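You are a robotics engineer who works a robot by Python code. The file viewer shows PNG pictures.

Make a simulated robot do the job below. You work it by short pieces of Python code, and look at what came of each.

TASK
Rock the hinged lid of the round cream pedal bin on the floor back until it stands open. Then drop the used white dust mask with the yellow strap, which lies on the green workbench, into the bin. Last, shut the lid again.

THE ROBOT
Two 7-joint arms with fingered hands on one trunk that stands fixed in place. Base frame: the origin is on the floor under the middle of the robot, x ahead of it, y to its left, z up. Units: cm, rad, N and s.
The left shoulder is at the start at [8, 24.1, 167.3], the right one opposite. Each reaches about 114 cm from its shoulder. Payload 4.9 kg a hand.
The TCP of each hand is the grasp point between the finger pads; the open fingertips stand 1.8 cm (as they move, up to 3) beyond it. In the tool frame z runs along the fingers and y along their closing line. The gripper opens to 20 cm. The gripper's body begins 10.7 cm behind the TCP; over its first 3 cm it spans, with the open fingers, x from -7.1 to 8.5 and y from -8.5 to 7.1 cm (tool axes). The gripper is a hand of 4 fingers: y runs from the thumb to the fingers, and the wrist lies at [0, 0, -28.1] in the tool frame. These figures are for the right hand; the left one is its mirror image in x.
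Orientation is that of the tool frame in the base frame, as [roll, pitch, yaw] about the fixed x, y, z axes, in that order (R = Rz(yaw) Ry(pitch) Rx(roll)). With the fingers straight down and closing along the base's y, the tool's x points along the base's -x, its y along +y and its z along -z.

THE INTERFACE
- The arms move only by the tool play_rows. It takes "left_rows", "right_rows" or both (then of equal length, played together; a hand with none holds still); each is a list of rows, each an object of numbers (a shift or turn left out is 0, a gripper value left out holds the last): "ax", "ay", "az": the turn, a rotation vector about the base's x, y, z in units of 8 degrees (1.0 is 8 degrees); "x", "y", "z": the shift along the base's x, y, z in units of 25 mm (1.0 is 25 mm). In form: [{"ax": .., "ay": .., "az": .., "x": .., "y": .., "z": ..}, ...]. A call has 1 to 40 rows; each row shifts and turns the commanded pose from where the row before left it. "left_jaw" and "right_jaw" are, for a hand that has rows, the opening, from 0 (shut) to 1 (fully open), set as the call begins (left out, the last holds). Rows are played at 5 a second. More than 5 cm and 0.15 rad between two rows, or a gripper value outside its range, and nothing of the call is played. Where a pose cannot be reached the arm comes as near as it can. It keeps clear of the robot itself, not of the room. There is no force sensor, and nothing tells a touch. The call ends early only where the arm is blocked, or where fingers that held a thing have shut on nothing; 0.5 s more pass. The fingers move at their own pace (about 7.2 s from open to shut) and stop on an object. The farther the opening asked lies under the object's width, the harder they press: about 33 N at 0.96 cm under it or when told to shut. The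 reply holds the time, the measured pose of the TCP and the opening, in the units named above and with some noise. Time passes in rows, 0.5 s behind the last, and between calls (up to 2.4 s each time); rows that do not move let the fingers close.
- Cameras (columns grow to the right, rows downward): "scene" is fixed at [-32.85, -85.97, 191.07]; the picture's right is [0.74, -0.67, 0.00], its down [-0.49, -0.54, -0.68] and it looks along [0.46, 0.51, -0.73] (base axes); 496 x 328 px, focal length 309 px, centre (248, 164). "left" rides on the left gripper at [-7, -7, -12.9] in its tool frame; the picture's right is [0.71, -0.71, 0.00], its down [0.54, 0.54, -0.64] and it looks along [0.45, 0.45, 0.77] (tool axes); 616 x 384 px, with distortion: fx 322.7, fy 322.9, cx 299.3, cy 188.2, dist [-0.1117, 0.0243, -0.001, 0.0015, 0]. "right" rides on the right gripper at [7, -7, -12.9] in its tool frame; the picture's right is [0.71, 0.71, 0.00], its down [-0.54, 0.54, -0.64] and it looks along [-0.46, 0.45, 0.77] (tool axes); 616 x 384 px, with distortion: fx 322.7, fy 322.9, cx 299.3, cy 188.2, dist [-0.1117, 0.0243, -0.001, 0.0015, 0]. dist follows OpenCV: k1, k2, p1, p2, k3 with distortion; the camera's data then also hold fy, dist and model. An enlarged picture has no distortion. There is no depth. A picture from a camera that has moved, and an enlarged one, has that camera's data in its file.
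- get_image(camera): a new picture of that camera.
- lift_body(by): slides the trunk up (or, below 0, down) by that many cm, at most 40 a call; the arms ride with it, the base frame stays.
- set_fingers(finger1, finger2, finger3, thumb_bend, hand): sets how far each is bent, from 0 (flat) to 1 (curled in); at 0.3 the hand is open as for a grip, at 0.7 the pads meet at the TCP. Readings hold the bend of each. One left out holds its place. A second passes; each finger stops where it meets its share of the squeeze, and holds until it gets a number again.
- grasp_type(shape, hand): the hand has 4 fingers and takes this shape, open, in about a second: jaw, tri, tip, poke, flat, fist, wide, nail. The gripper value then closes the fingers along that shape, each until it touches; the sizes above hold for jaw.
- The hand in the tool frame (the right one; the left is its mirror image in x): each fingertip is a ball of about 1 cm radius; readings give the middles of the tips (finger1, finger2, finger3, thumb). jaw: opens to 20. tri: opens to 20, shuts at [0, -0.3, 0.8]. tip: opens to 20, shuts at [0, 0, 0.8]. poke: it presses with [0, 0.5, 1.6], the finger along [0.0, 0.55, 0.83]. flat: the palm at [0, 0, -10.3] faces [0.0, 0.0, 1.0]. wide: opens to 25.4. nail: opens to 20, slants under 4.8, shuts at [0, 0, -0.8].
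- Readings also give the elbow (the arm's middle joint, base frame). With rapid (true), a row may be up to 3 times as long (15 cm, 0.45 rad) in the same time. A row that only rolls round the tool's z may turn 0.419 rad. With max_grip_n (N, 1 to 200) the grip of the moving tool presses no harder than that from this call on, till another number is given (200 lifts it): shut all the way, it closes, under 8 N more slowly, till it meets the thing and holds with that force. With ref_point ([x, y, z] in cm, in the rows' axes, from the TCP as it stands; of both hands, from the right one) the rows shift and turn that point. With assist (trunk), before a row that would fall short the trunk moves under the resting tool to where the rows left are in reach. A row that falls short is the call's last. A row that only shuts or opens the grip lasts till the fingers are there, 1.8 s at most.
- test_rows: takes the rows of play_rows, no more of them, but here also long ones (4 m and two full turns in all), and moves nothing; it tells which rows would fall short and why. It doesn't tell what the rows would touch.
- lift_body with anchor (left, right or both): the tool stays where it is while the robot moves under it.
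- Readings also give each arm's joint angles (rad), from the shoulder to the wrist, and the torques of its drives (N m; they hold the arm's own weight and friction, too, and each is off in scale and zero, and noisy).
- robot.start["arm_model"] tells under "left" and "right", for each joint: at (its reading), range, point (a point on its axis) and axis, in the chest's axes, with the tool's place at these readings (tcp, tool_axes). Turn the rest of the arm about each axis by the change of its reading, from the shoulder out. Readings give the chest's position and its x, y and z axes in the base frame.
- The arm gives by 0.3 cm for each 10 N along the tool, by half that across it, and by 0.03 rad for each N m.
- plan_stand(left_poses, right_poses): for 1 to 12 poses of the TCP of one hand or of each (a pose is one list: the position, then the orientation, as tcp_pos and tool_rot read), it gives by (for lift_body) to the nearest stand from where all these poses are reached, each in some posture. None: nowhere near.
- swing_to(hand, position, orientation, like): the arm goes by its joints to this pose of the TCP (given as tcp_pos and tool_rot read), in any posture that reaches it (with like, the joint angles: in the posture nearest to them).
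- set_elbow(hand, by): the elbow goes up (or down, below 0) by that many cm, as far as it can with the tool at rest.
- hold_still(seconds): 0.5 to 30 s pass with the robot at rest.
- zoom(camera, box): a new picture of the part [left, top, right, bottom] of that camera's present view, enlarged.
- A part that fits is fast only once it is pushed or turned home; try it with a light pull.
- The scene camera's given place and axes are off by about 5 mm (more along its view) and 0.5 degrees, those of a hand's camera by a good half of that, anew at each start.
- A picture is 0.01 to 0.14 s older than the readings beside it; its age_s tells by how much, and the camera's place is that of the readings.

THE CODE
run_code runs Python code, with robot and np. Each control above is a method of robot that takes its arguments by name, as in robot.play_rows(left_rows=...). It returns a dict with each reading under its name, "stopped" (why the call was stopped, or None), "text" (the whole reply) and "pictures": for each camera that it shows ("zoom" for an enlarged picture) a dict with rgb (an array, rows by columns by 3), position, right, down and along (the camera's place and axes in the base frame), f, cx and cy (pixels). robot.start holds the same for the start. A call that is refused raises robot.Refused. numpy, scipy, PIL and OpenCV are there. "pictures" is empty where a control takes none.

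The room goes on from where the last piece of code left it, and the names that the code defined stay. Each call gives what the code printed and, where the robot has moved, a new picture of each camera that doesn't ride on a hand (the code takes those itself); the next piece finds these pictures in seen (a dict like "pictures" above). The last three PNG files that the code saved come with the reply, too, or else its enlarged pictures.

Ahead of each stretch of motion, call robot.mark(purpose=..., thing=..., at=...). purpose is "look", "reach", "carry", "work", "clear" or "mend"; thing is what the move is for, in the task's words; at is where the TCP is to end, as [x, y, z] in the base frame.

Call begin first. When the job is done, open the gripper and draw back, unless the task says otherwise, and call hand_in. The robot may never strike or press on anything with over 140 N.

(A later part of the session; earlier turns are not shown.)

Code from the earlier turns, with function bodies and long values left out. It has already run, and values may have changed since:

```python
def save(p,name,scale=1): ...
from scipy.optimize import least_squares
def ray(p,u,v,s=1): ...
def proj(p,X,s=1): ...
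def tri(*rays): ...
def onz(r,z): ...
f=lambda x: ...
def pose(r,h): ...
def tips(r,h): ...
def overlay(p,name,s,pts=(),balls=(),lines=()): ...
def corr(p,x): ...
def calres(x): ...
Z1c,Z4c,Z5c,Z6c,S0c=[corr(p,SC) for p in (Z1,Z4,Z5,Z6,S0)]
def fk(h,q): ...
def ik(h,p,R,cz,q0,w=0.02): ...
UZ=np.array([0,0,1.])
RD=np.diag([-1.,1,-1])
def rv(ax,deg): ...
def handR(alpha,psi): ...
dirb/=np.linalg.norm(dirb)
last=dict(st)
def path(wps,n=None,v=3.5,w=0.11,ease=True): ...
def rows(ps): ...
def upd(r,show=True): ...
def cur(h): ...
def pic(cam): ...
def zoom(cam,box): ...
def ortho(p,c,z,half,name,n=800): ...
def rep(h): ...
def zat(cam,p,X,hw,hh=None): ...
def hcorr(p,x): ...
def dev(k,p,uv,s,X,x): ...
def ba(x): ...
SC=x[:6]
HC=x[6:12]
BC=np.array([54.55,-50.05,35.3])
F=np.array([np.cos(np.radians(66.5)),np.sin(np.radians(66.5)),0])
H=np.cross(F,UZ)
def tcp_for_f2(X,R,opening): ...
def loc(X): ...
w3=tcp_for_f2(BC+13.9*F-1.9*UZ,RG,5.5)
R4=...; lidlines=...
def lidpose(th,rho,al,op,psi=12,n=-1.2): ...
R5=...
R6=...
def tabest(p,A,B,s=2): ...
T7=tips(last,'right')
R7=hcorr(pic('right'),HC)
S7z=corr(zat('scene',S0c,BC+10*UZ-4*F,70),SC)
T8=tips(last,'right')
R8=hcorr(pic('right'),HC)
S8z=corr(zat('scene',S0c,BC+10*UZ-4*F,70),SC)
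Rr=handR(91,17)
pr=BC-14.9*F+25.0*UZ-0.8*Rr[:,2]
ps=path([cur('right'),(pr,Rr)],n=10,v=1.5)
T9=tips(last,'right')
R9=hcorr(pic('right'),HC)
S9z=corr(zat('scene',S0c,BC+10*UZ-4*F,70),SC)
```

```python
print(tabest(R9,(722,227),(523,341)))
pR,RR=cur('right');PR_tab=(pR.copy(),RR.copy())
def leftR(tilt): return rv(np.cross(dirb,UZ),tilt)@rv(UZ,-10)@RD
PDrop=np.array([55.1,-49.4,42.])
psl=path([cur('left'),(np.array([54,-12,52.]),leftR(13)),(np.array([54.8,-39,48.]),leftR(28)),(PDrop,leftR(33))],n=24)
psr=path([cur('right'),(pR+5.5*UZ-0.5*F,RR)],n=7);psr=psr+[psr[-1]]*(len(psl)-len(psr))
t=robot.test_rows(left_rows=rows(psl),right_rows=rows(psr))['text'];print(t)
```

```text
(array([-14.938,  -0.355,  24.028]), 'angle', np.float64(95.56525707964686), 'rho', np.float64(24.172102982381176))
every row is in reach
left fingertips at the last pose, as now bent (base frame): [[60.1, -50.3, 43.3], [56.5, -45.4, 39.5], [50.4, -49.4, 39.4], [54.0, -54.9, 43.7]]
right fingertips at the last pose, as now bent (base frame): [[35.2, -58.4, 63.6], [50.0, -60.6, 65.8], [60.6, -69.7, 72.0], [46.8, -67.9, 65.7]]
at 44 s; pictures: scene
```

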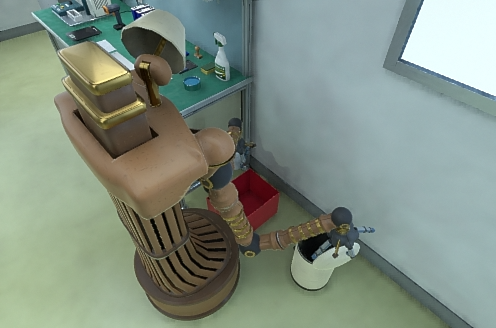

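```python
robot.mark(purpose='carry',thing='white dust mask',at=[float(x) for x in PDrop])
upd(robot.play_rows(left_rows=rows(psl),right_rows=rows(psr)),False);rep('left');print(loc(tips(last,'left')));print(last['right_tcp_pos'],last['chest position'])
L6=pic('left');overlay(L6,'l6.png',2,lines=lidlines(0)[:1])
R10=hcorr(pic('right'),HC);save(R10,'r10.png',2)
S10z=corr(zat('scene',S0c,BC+12*UZ,85),SC);save(S10z,'s10z.png',2)
```

```text
stopped None t 49.8
left tcp_pos [55.11, -49.5, 41.84]
left tool_rot [-2.692, 0.371, 3.052]
left opening 8.78
left bend [0.54, 0.56, 0.55, 0.51]
left fingertips [[-5.05, 0.0, 0.68], [0.0, 4.66, 0.71], [4.89, -0.04, 0.74], [0.06, -5.31, 0.63]]
left joint angles [-1.375, 1.021, 1.655, 0.667, -0.873, -0.593, 1.737]
left joint torques [2.54, 34.43, -12.63, -0.72, 0.67, 1.01, -0.14]
left elbow [19.25, -12.48, 85.7]
tips [[ 59.992 -50.235  43.1  ]
 [ 56.42  -45.714  39.357]
 [ 50.773 -49.469  39.462]
 [ 53.974 -54.474  43.44 ]]
[[ 2.     5.065  7.8  ]
 [ 4.722 -0.014  4.057]
 [-0.974 -3.695  4.162]
 [-4.287  1.236  8.14 ]]
[47.93, -64.04, 66.42] [0.26, -0.38, 109.21]
at 50 s; pictures: scene, l6.png, r10.png, s10z.png
```

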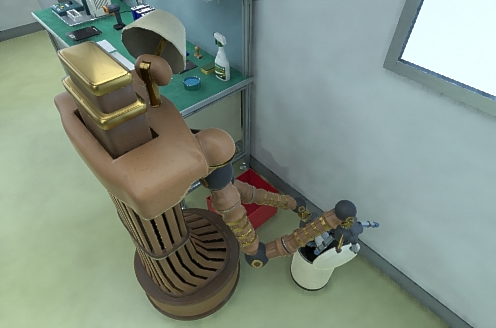

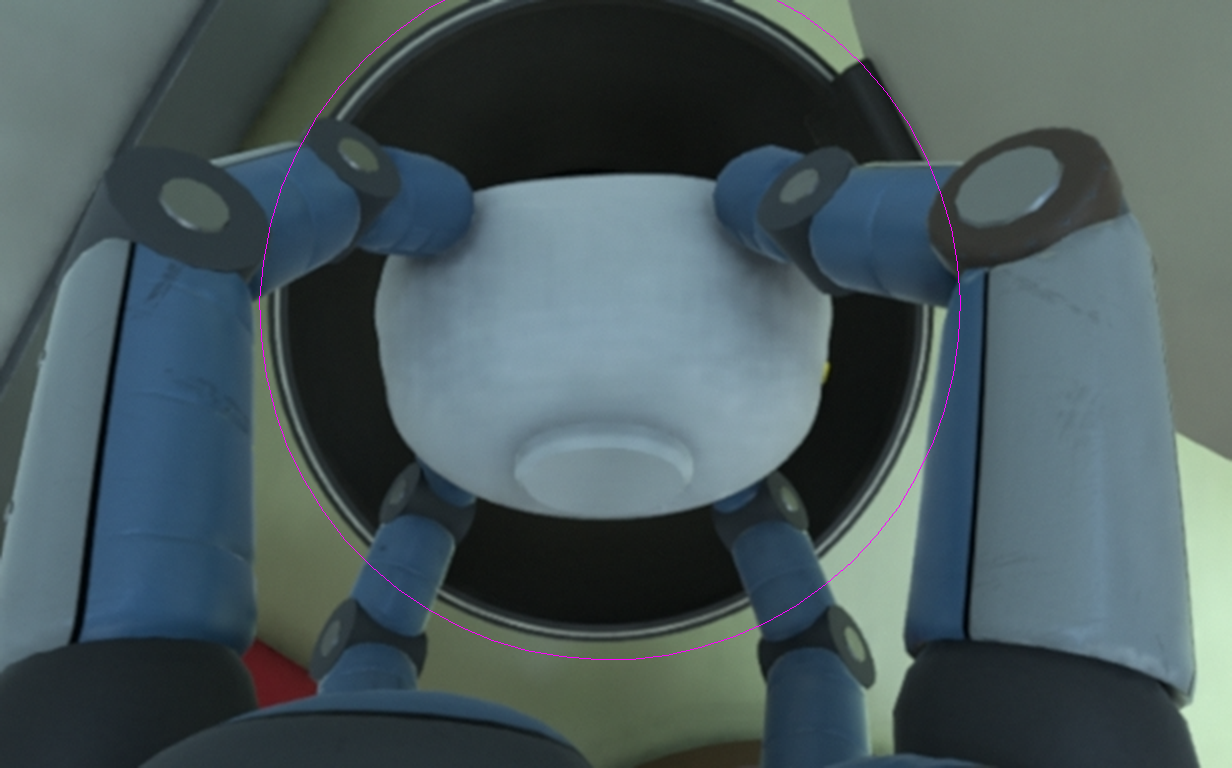

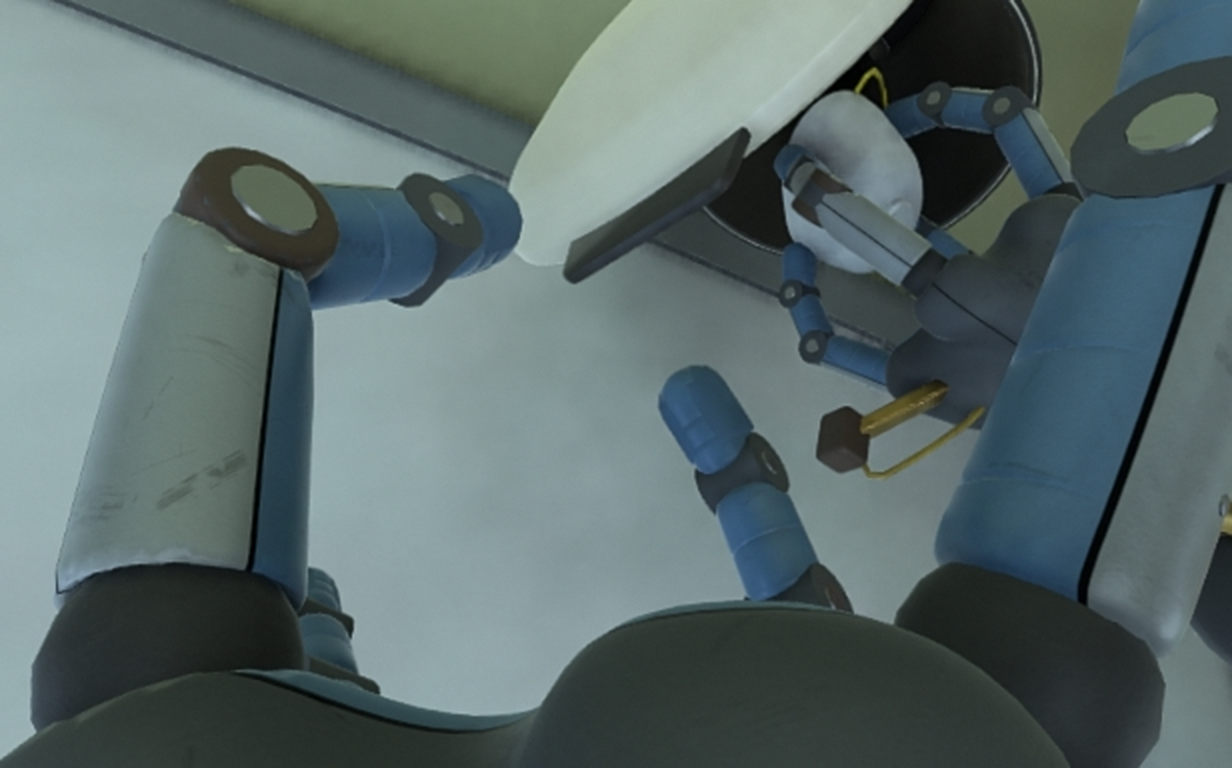

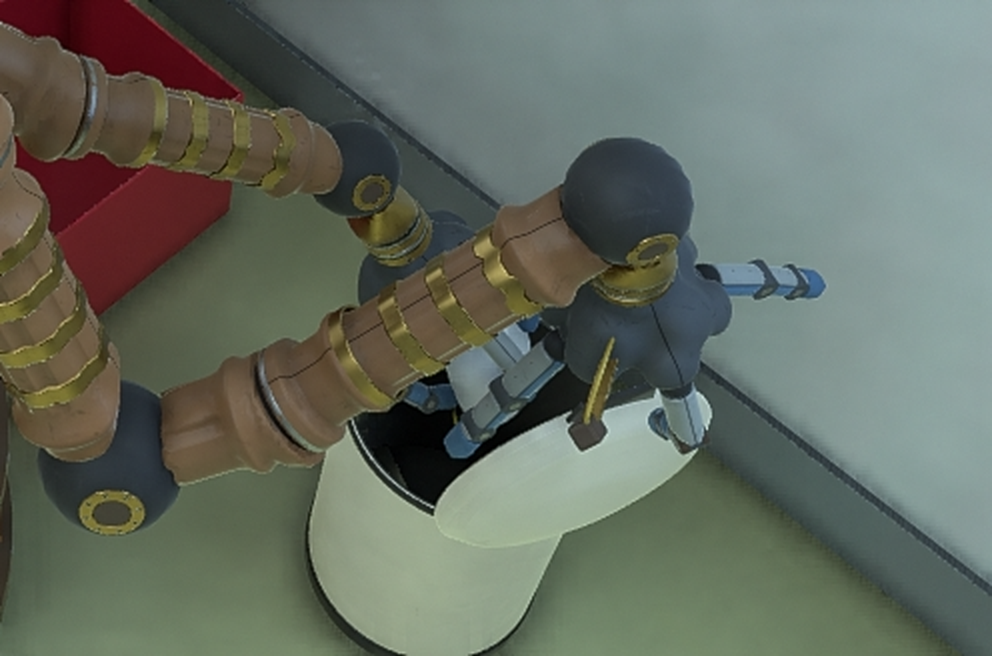

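```python
robot.mark(purpose='clear',thing='white dust mask',at=[float(x) for x in PDrop])
upd(robot.play_rows(left_rows=[{}],left_jaw=0.75),False);rep('left')
L7=pic('left');save(L7,'l7.png',2)
R11=hcorr(pic('right'),HC);save(R11,'r11.png',2)
```

```text
stopped None t 51.6
left tcp_pos [55.11, -49.51, 41.86]
left tool_rot [-2.692, 0.371, 3.052]
left opening 14.57
left bend [0.4, 0.4, 0.4, 0.41]
left fingertips [[-8.54, -0.02, 0.82], [0.0, 8.46, 0.79], [8.36, -0.05, 0.75], [-0.02, -8.54, 0.82]]
left joint angles [-1.375, 1.021, 1.655, 0.667, -0.873, -0.593, 1.737]
left joint torques [1.63, 33.89, -11.58, -1.2, 0.55, 1.13, -0.18]
left elbow [19.25, -12.48, 85.7]
tips [[ 63.267 -50.619  44.276]
 [ 57.346 -42.406  37.77 ]
 [ 47.553 -49.204  38.22 ]
 [ 53.335 -57.431  44.638]]
at 52 s; pictures: scene, l7.png, r11.png
```

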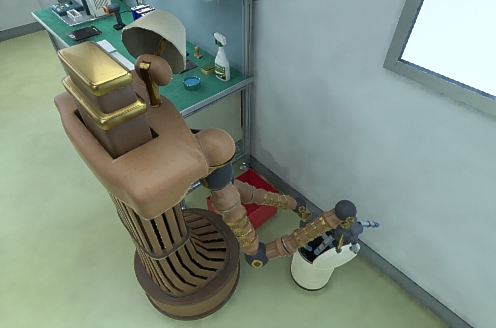

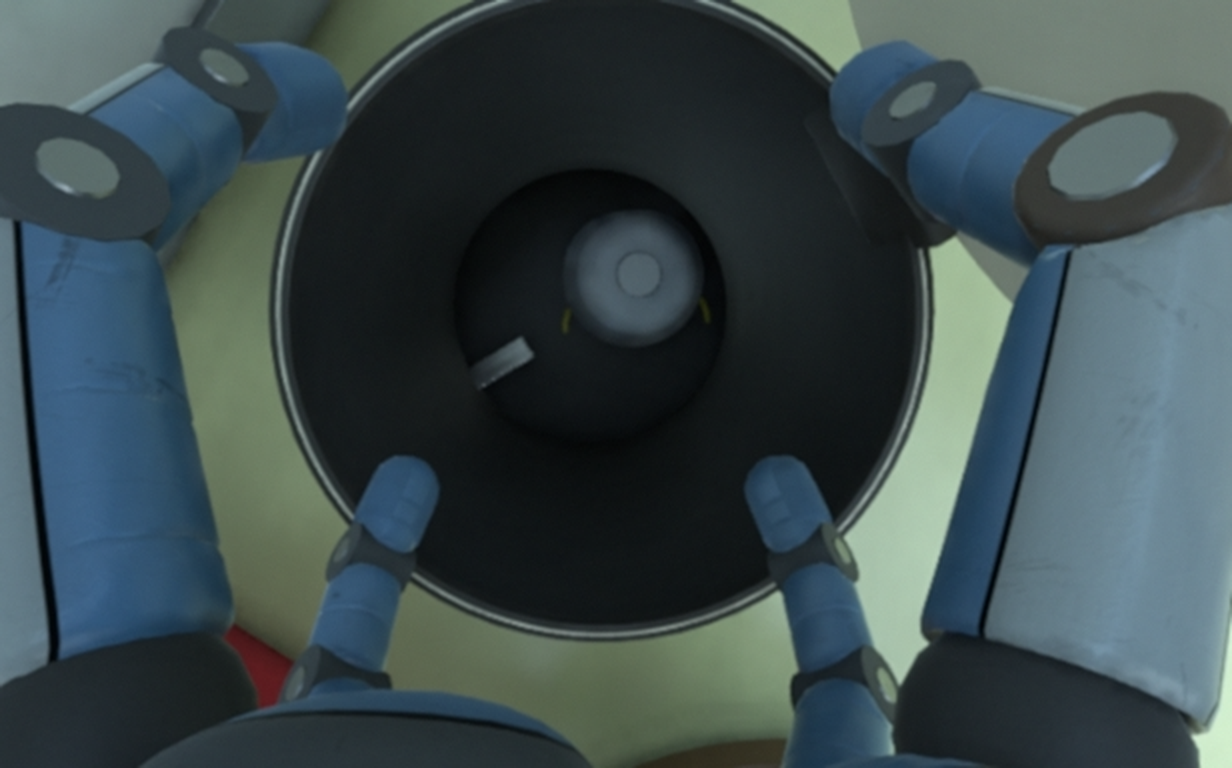

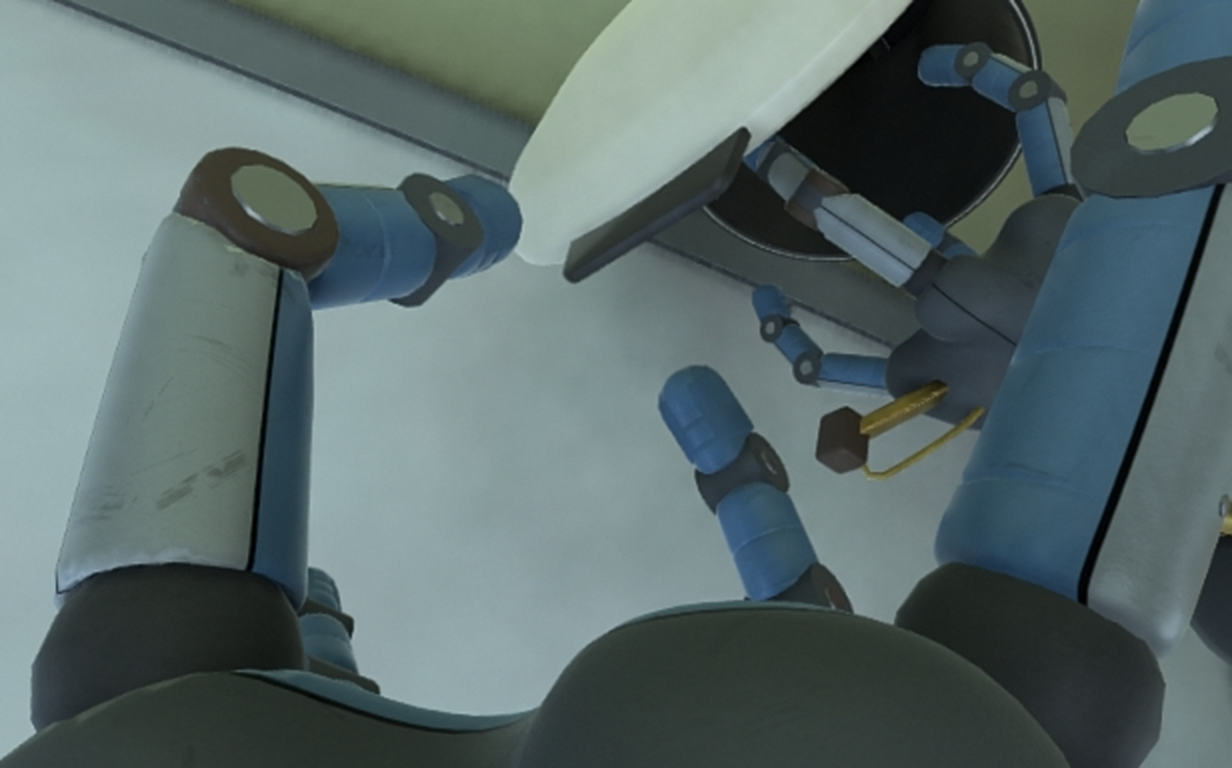

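```python
psl=path([cur('left'),(np.array([54.5,-39,49.]),leftR(28)),(np.array([54,-12,52.]),leftR(13)),(np.array([53,17,52.]),leftR(0))],n=22)
Rr=handR(90,17);pr=BC-15.1*F+24.8*UZ-0.2*H-0.8*Rr[:,2]
psr=path([cur('right'),(pr,Rr)],n=8);psr=[psr[0]]*(len(psl)-len(psr))+psr
t=robot.test_rows(left_rows=rows(psl),right_rows=rows(psr))['text'];print(t)
if t.startswith('every'):
    robot.mark(purpose='clear',thing='white dust mask',at=[53,17,52])
    upd(robot.play_rows(left_rows=rows(psl),right_rows=rows(psr),right_jaw=0.15),False);rep('right');print(loc(tips(last,'right')));print(last['left_tcp_pos'],last['left_elbow'])
    T12=tips(last,'right');R12=hcorr(pic('right'),HC)
    overlay(R12,'r12.png',2,balls=T12,lines=lidlines(95)[1:])
```

```text
every row is in reach
left fingertips at the last pose, as now bent (base frame): [[61.4, 15.5, 51.3], [54.5, 25.4, 51.3], [44.7, 18.5, 51.3], [51.5, 8.6, 51.3]]
right fingertips at the last pose, as now bent (base frame): [[35.3, -58.2, 57.9], [50.2, -60.3, 60.2], [60.8, -69.2, 66.6], [47.0, -67.6, 60.2]]
stopped None t 57.0
right tcp_pos [48.35, -63.89, 60.99]
right tool_rot [-3.139, 0.301, 2.737]
right opening 2.98
right bend [0.0, 0.64, 0.0, 0.64]
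right fingertips [[14.57, -0.05, -1.25], [-0.01, 2.37, 0.84], [-14.63, -0.04, -1.36], [0.0, -2.49, 0.81]]
right joint angles [1.504, 0.278, -0.771, 2.011, 0.302, -1.899, -1.747]
right joint torques [0.36, 18.32, 3.15, 10.75, 0.03, 0.48, 0.1]
right elbow [11.87, -38.93, 67.1]
tips [[ 35.199 -58.31   57.864]
 [ 49.521 -61.816  60.185]
 [ 60.809 -69.265  66.626]
 [ 47.588 -66.275  60.223]]
[[-15.291 -14.452  22.564]
 [-12.795   0.08   24.885]
 [-15.125  13.402  31.326]
 [-17.655   0.085  24.923]]
[53.03, 17.23, 52.09] [18.9, -6.41, 78.15]
at 57 s; pictures: scene, r12.png
```

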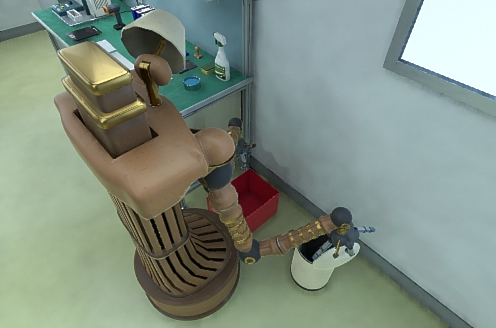

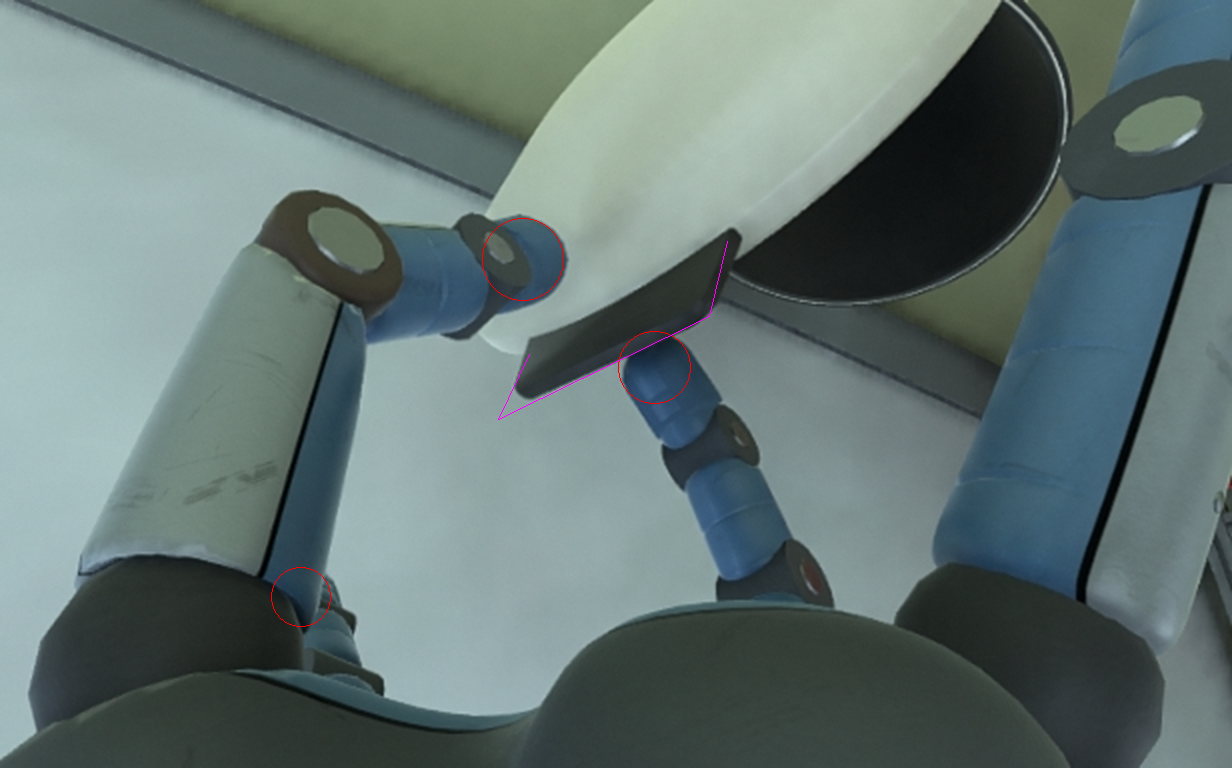

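```python
wps=[cur('right'),lidpose(86,25.1,85,3.1,17),lidpose(77,25.1,78,3.1,16),lidpose(68,25.2,71,3.1,15),lidpose(58,25.25,64,3.1,14),lidpose(47,25.35,56,3.1,13),lidpose(35,25.5,49,3.1,12)]
ps=path(wps,n=20,v=1.5)
t=robot.test_rows(right_rows=rows(ps))['text'];print(t)
if t.startswith('every'):
    robot.mark(purpose='work',thing='lid of the pedal bin',at=[round(float(x),1) for x in w3])
    upd(robot.play_rows(right_rows=rows(ps)),False);rep('right');print(loc(tips(last,'right')))
    T13=tips(last,'right');R13=hcorr(pic('right'),HC)
    overlay(R13,'r13.png',2,balls=T13,lines=lidlines(35)[1:])
    S13z=corr(zat('scene',S0c,BC+5*UZ,62),SC);overlay(S13z,'s13z.png',2,balls=T13,lines=lidlines(35)+lidlines(0)[:1])
```

```text
every row is in reach
right fingertips at the last pose, as now bent (base frame): [[43.8, -37.9, 49.8], [58.3, -41.5, 49.0], [71.6, -45.7, 54.5], [56.8, -44.9, 52.2]]
stopped None t 61.4
right tcp_pos [57.7, -42.52, 51.31]
right tool_rot [-2.42, 0.158, 2.868]
right opening 3.06
right bend [0.0, 0.64, 0.0, 0.64]
right fingertips [[14.57, -0.05, -1.25], [-0.05, 2.52, 0.85], [-14.63, -0.04, -1.36], [-0.02, -2.31, 0.76]]
right joint angles [0.955, 0.29, -1.176, 1.691, -0.483, -1.981, -1.213]
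right joint torques [1.21, 15.61, 3.69, 12.0, -1.48, -0.21, 0.17]
right elbow [19.27, -33.43, 66.68]
tips [[ 43.912 -37.832  49.977]
 [ 58.456 -41.35   49.044]
 [ 71.686 -45.543  54.646]
 [ 56.97  -44.638  52.257]]
[[  6.963 -14.627  14.677]
 [  9.536   0.113  13.744]
 [ 10.966  13.918  19.346]
 [  5.928   0.061  16.957]]
at 61 s; pictures: scene, r13.png, s13z.png
```

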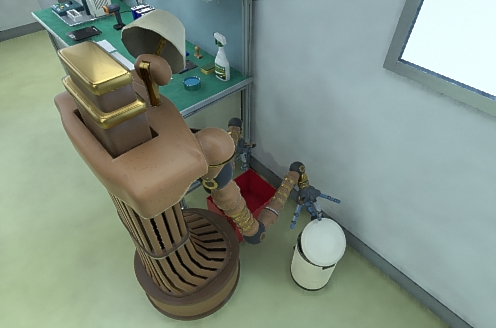

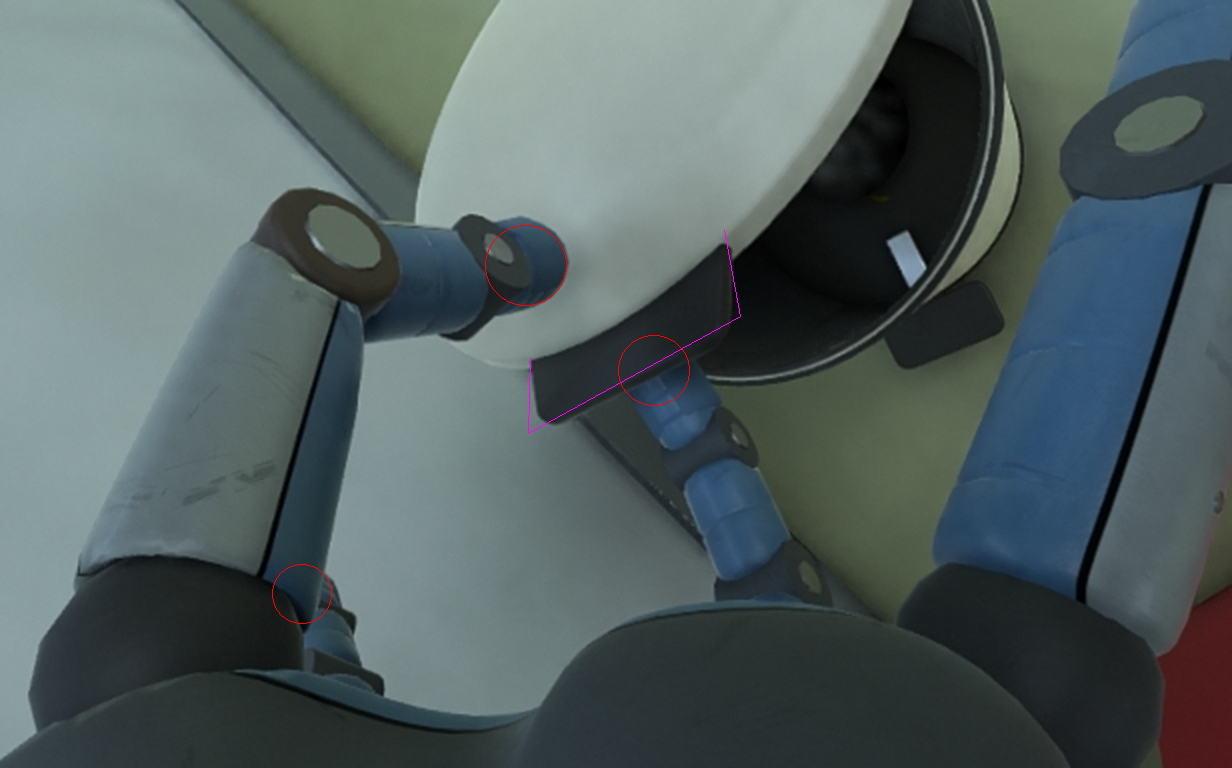

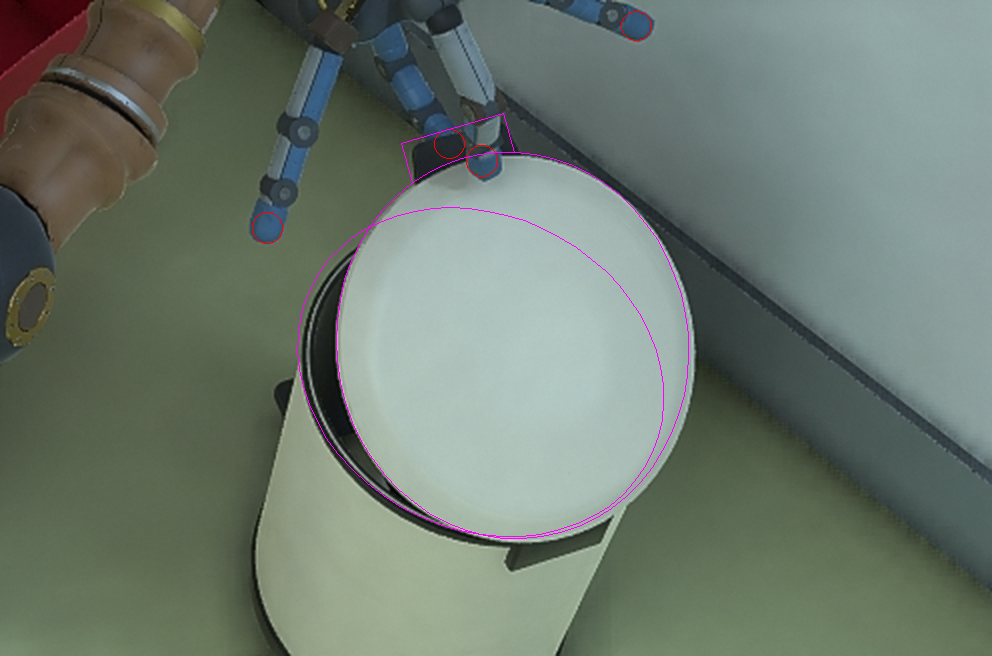

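```python
print(tabest(R13,(721,243),(531,360)))
sh=lambda w,k=0.35:(w[0]+k*H,w[1])
wps=[cur('right'),sh(lidpose(25,25.55,45,5.7),0.1),sh(lidpose(16,25.8,42,5.7),0.2),sh(lidpose(7,26.1,39,5.7),0.3),sh(lidpose(2,26.2,38,5.7)),sh(lidpose(-2,26.3,38,5.7))]
ps=path(wps,n=16,v=1.5)
t=robot.test_rows(right_rows=rows(ps))['text'];print(t)
if t.startswith('every'):
    upd(robot.play_rows(right_rows=rows(ps),right_jaw=0.275),False);rep('right');print(loc(tips(last,'right')))
    T14=tips(last,'right');R14=hcorr(pic('right'),HC)
    overlay(R14,'r14.png',2,balls=T14,lines=lidlines(0)[1:])
    S14z=corr(zat('scene',S0c,BC+2*UZ,55),SC);overlay(S14z,'s14z.png',2,balls=T14,lines=lidlines(0))
```

```text
(array([ 7.383,  0.455, 13.614]), 'angle', np.float64(33.97049070264609), 'rho', np.float64(23.93216269860352))
every row is in reach
right fingertips at the last pose, as now bent (base frame): [[45.6, -34.5, 35.4], [60.0, -38.3, 34.0], [73.7, -41.5, 39.2], [58.8, -41.0, 37.9]]
stopped None t 65.1
right tcp_pos [59.54, -38.95, 36.31]
right tool_rot [-2.224, 0.133, 2.892]
right opening 5.33
right bend [0.0, 0.59, 0.0, 0.59]
right fingertips [[14.57, -0.05, -1.25], [-0.05, 3.66, 0.8], [-14.63, -0.04, -1.36], [-0.04, -3.73, 0.8]]
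right joint angles [0.534, 0.417, -1.11, 1.059, -0.38, -1.808, -0.812]
right joint torques [-1.05, 21.13, 4.22, 9.25, -1.29, -1.0, 0.14]
right elbow [26.88, -31.08, 69.17]
tips [[ 45.681 -34.424  35.17 ]
 [ 60.416 -37.534  32.954]
 [ 73.742 -41.481  39.101]
 [ 58.543 -41.691  38.769]]
[[ 10.793 -14.364  -0.13 ]
 [ 13.818   0.389  -2.346]
 [ 15.511  14.183   3.801]
 [  9.258   0.329   3.469]]
at 65 s; pictures: scene, r14.png, s14z.png
```

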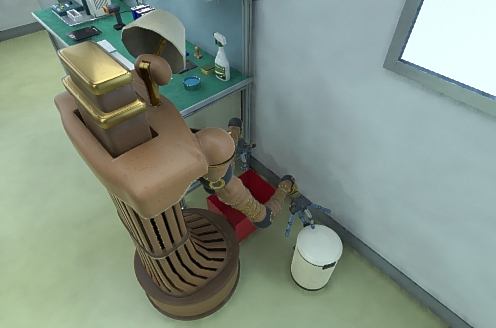

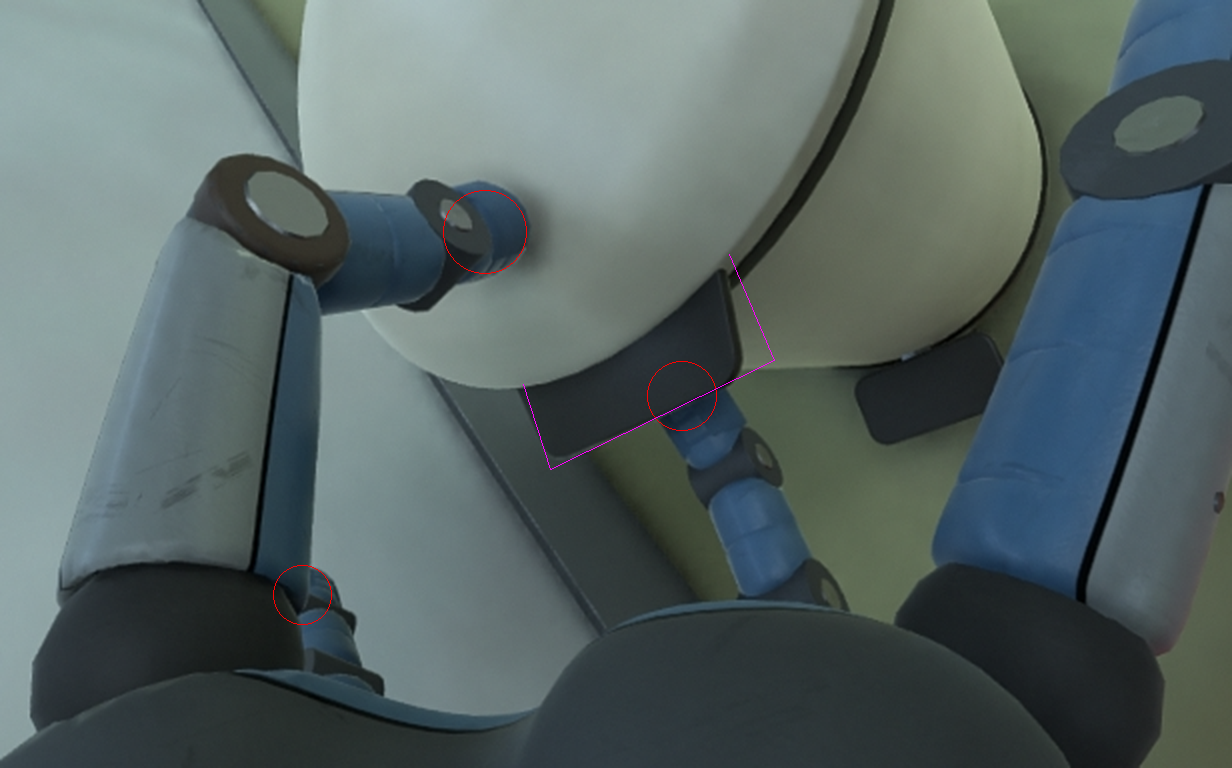

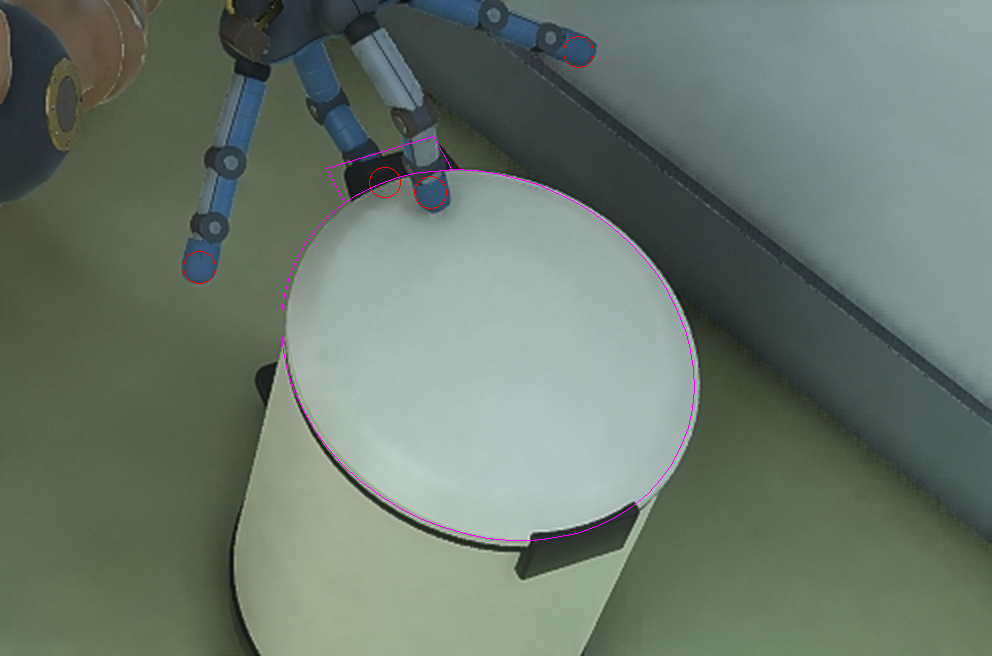

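```python
print(tabest(R14,(720,269),(517,388)))
p0,R0_=cur('right');pe=np.array([59,-29,54.])
wps=[(p0,R0_),(p0+2.5*F+0.2*UZ,R0_),(p0+6*F+3*UZ-0.8*H,handR(41,13)),(p0+8.3*F+10*UZ-2.6*H,handR(47,15)),(pe,handR(53,17))]
ps=path(wps,n=14,v=2)
t=robot.test_rows(right_rows=rows(ps))['text'];print(t)
if t.startswith('every'):
    robot.mark(purpose='clear',thing='lid of the pedal bin',at=[float(x) for x in pe])
    upd(robot.play_rows(right_rows=rows(ps),right_jaw=0.75),False);rep('right');print(loc(tips(last,'right')),last['left_opening'])
    R15=hcorr(pic('right'),HC);overlay(R15,'r15.png',2,lines=lidlines(0)[1:])
    save(zoom('scene',[275,210,357,300]),'s15z.png',1.5)
    save(zoom('scene',[110,20,270,125]),'s15b.png',2)
```

```text
(array([11.908,  0.46 ,  0.115]), 'angle', np.float64(-0.4286372586355586), 'rho', np.float64(24.208614128621456))
every row is in reach
right fingertips at the last pose, as now bent (base frame): [[45.1, -25.1, 51.7], [60.2, -26.9, 51.3], [72.8, -31.3, 58.5], [57.8, -32.3, 55.8]]
stopped None t 68.3
right tcp_pos [58.99, -28.98, 54.16]
right tool_rot [-2.472, 0.232, 2.923]
right opening 14.86
right bend [0.0, 0.4, 0.0, 0.4]
right fingertips [[14.57, -0.05, -1.25], [0.03, 8.51, 0.79], [-14.63, -0.04, -1.36], [0.0, -8.49, 0.71]]
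right joint angles [0.201, 0.178, -0.527, 1.759, -0.663, -2.012, -1.216]
right joint torques [-0.13, 18.42, 1.63, 11.59, -1.26, -0.02, 0.05]
right elbow [19.69, -24.49, 66.01]
tips [[ 45.081 -25.136  51.794]
 [ 61.627 -23.233  48.41 ]
 [ 72.821 -31.22   58.586]
 [ 56.393 -35.674  58.747]]
[[ 19.072 -18.619  16.494]
 [ 27.415  -4.204  13.11 ]
 [ 24.554   9.247  23.286]
 [ 13.919  -4.042  23.447]] 14.57
at 68 s; pictures: scene, r15.png, s15z.png, s15b.png
```

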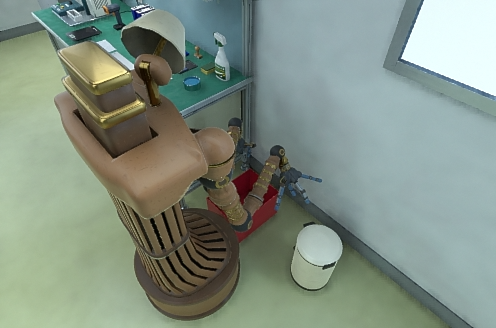

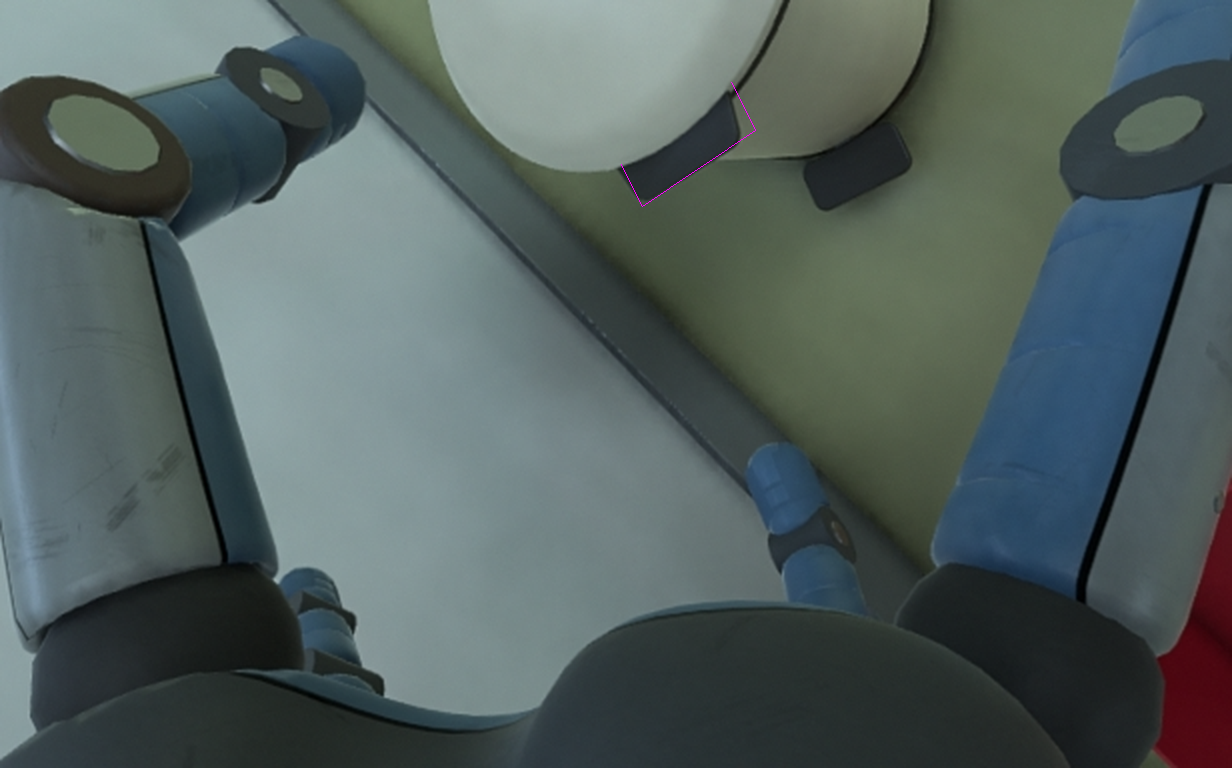

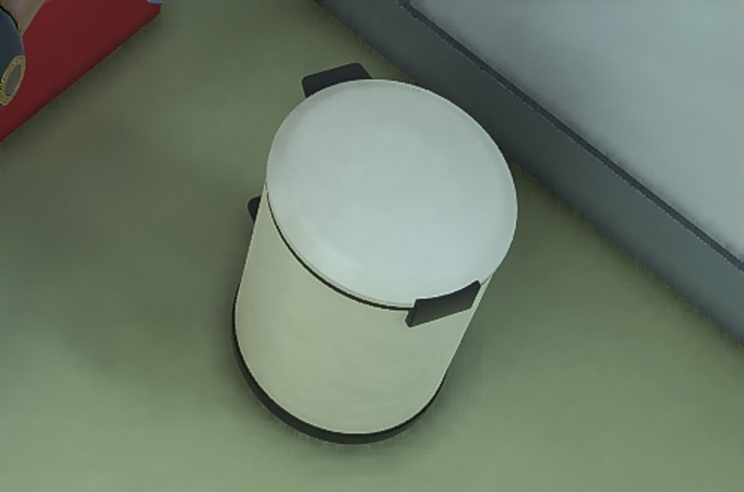

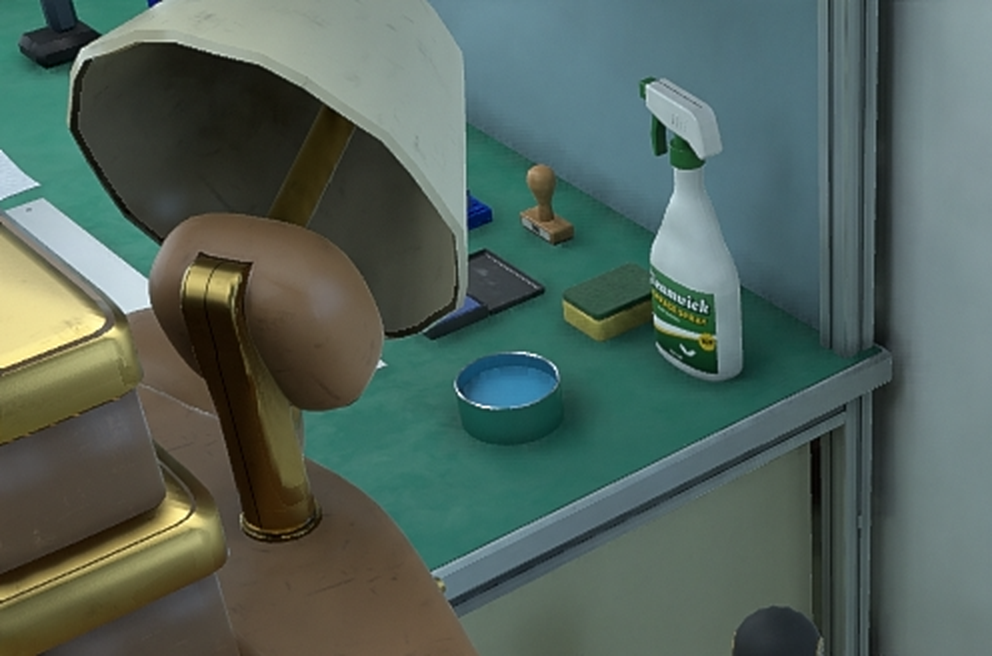

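Request:
hand_in()

```text
Handed in.
```

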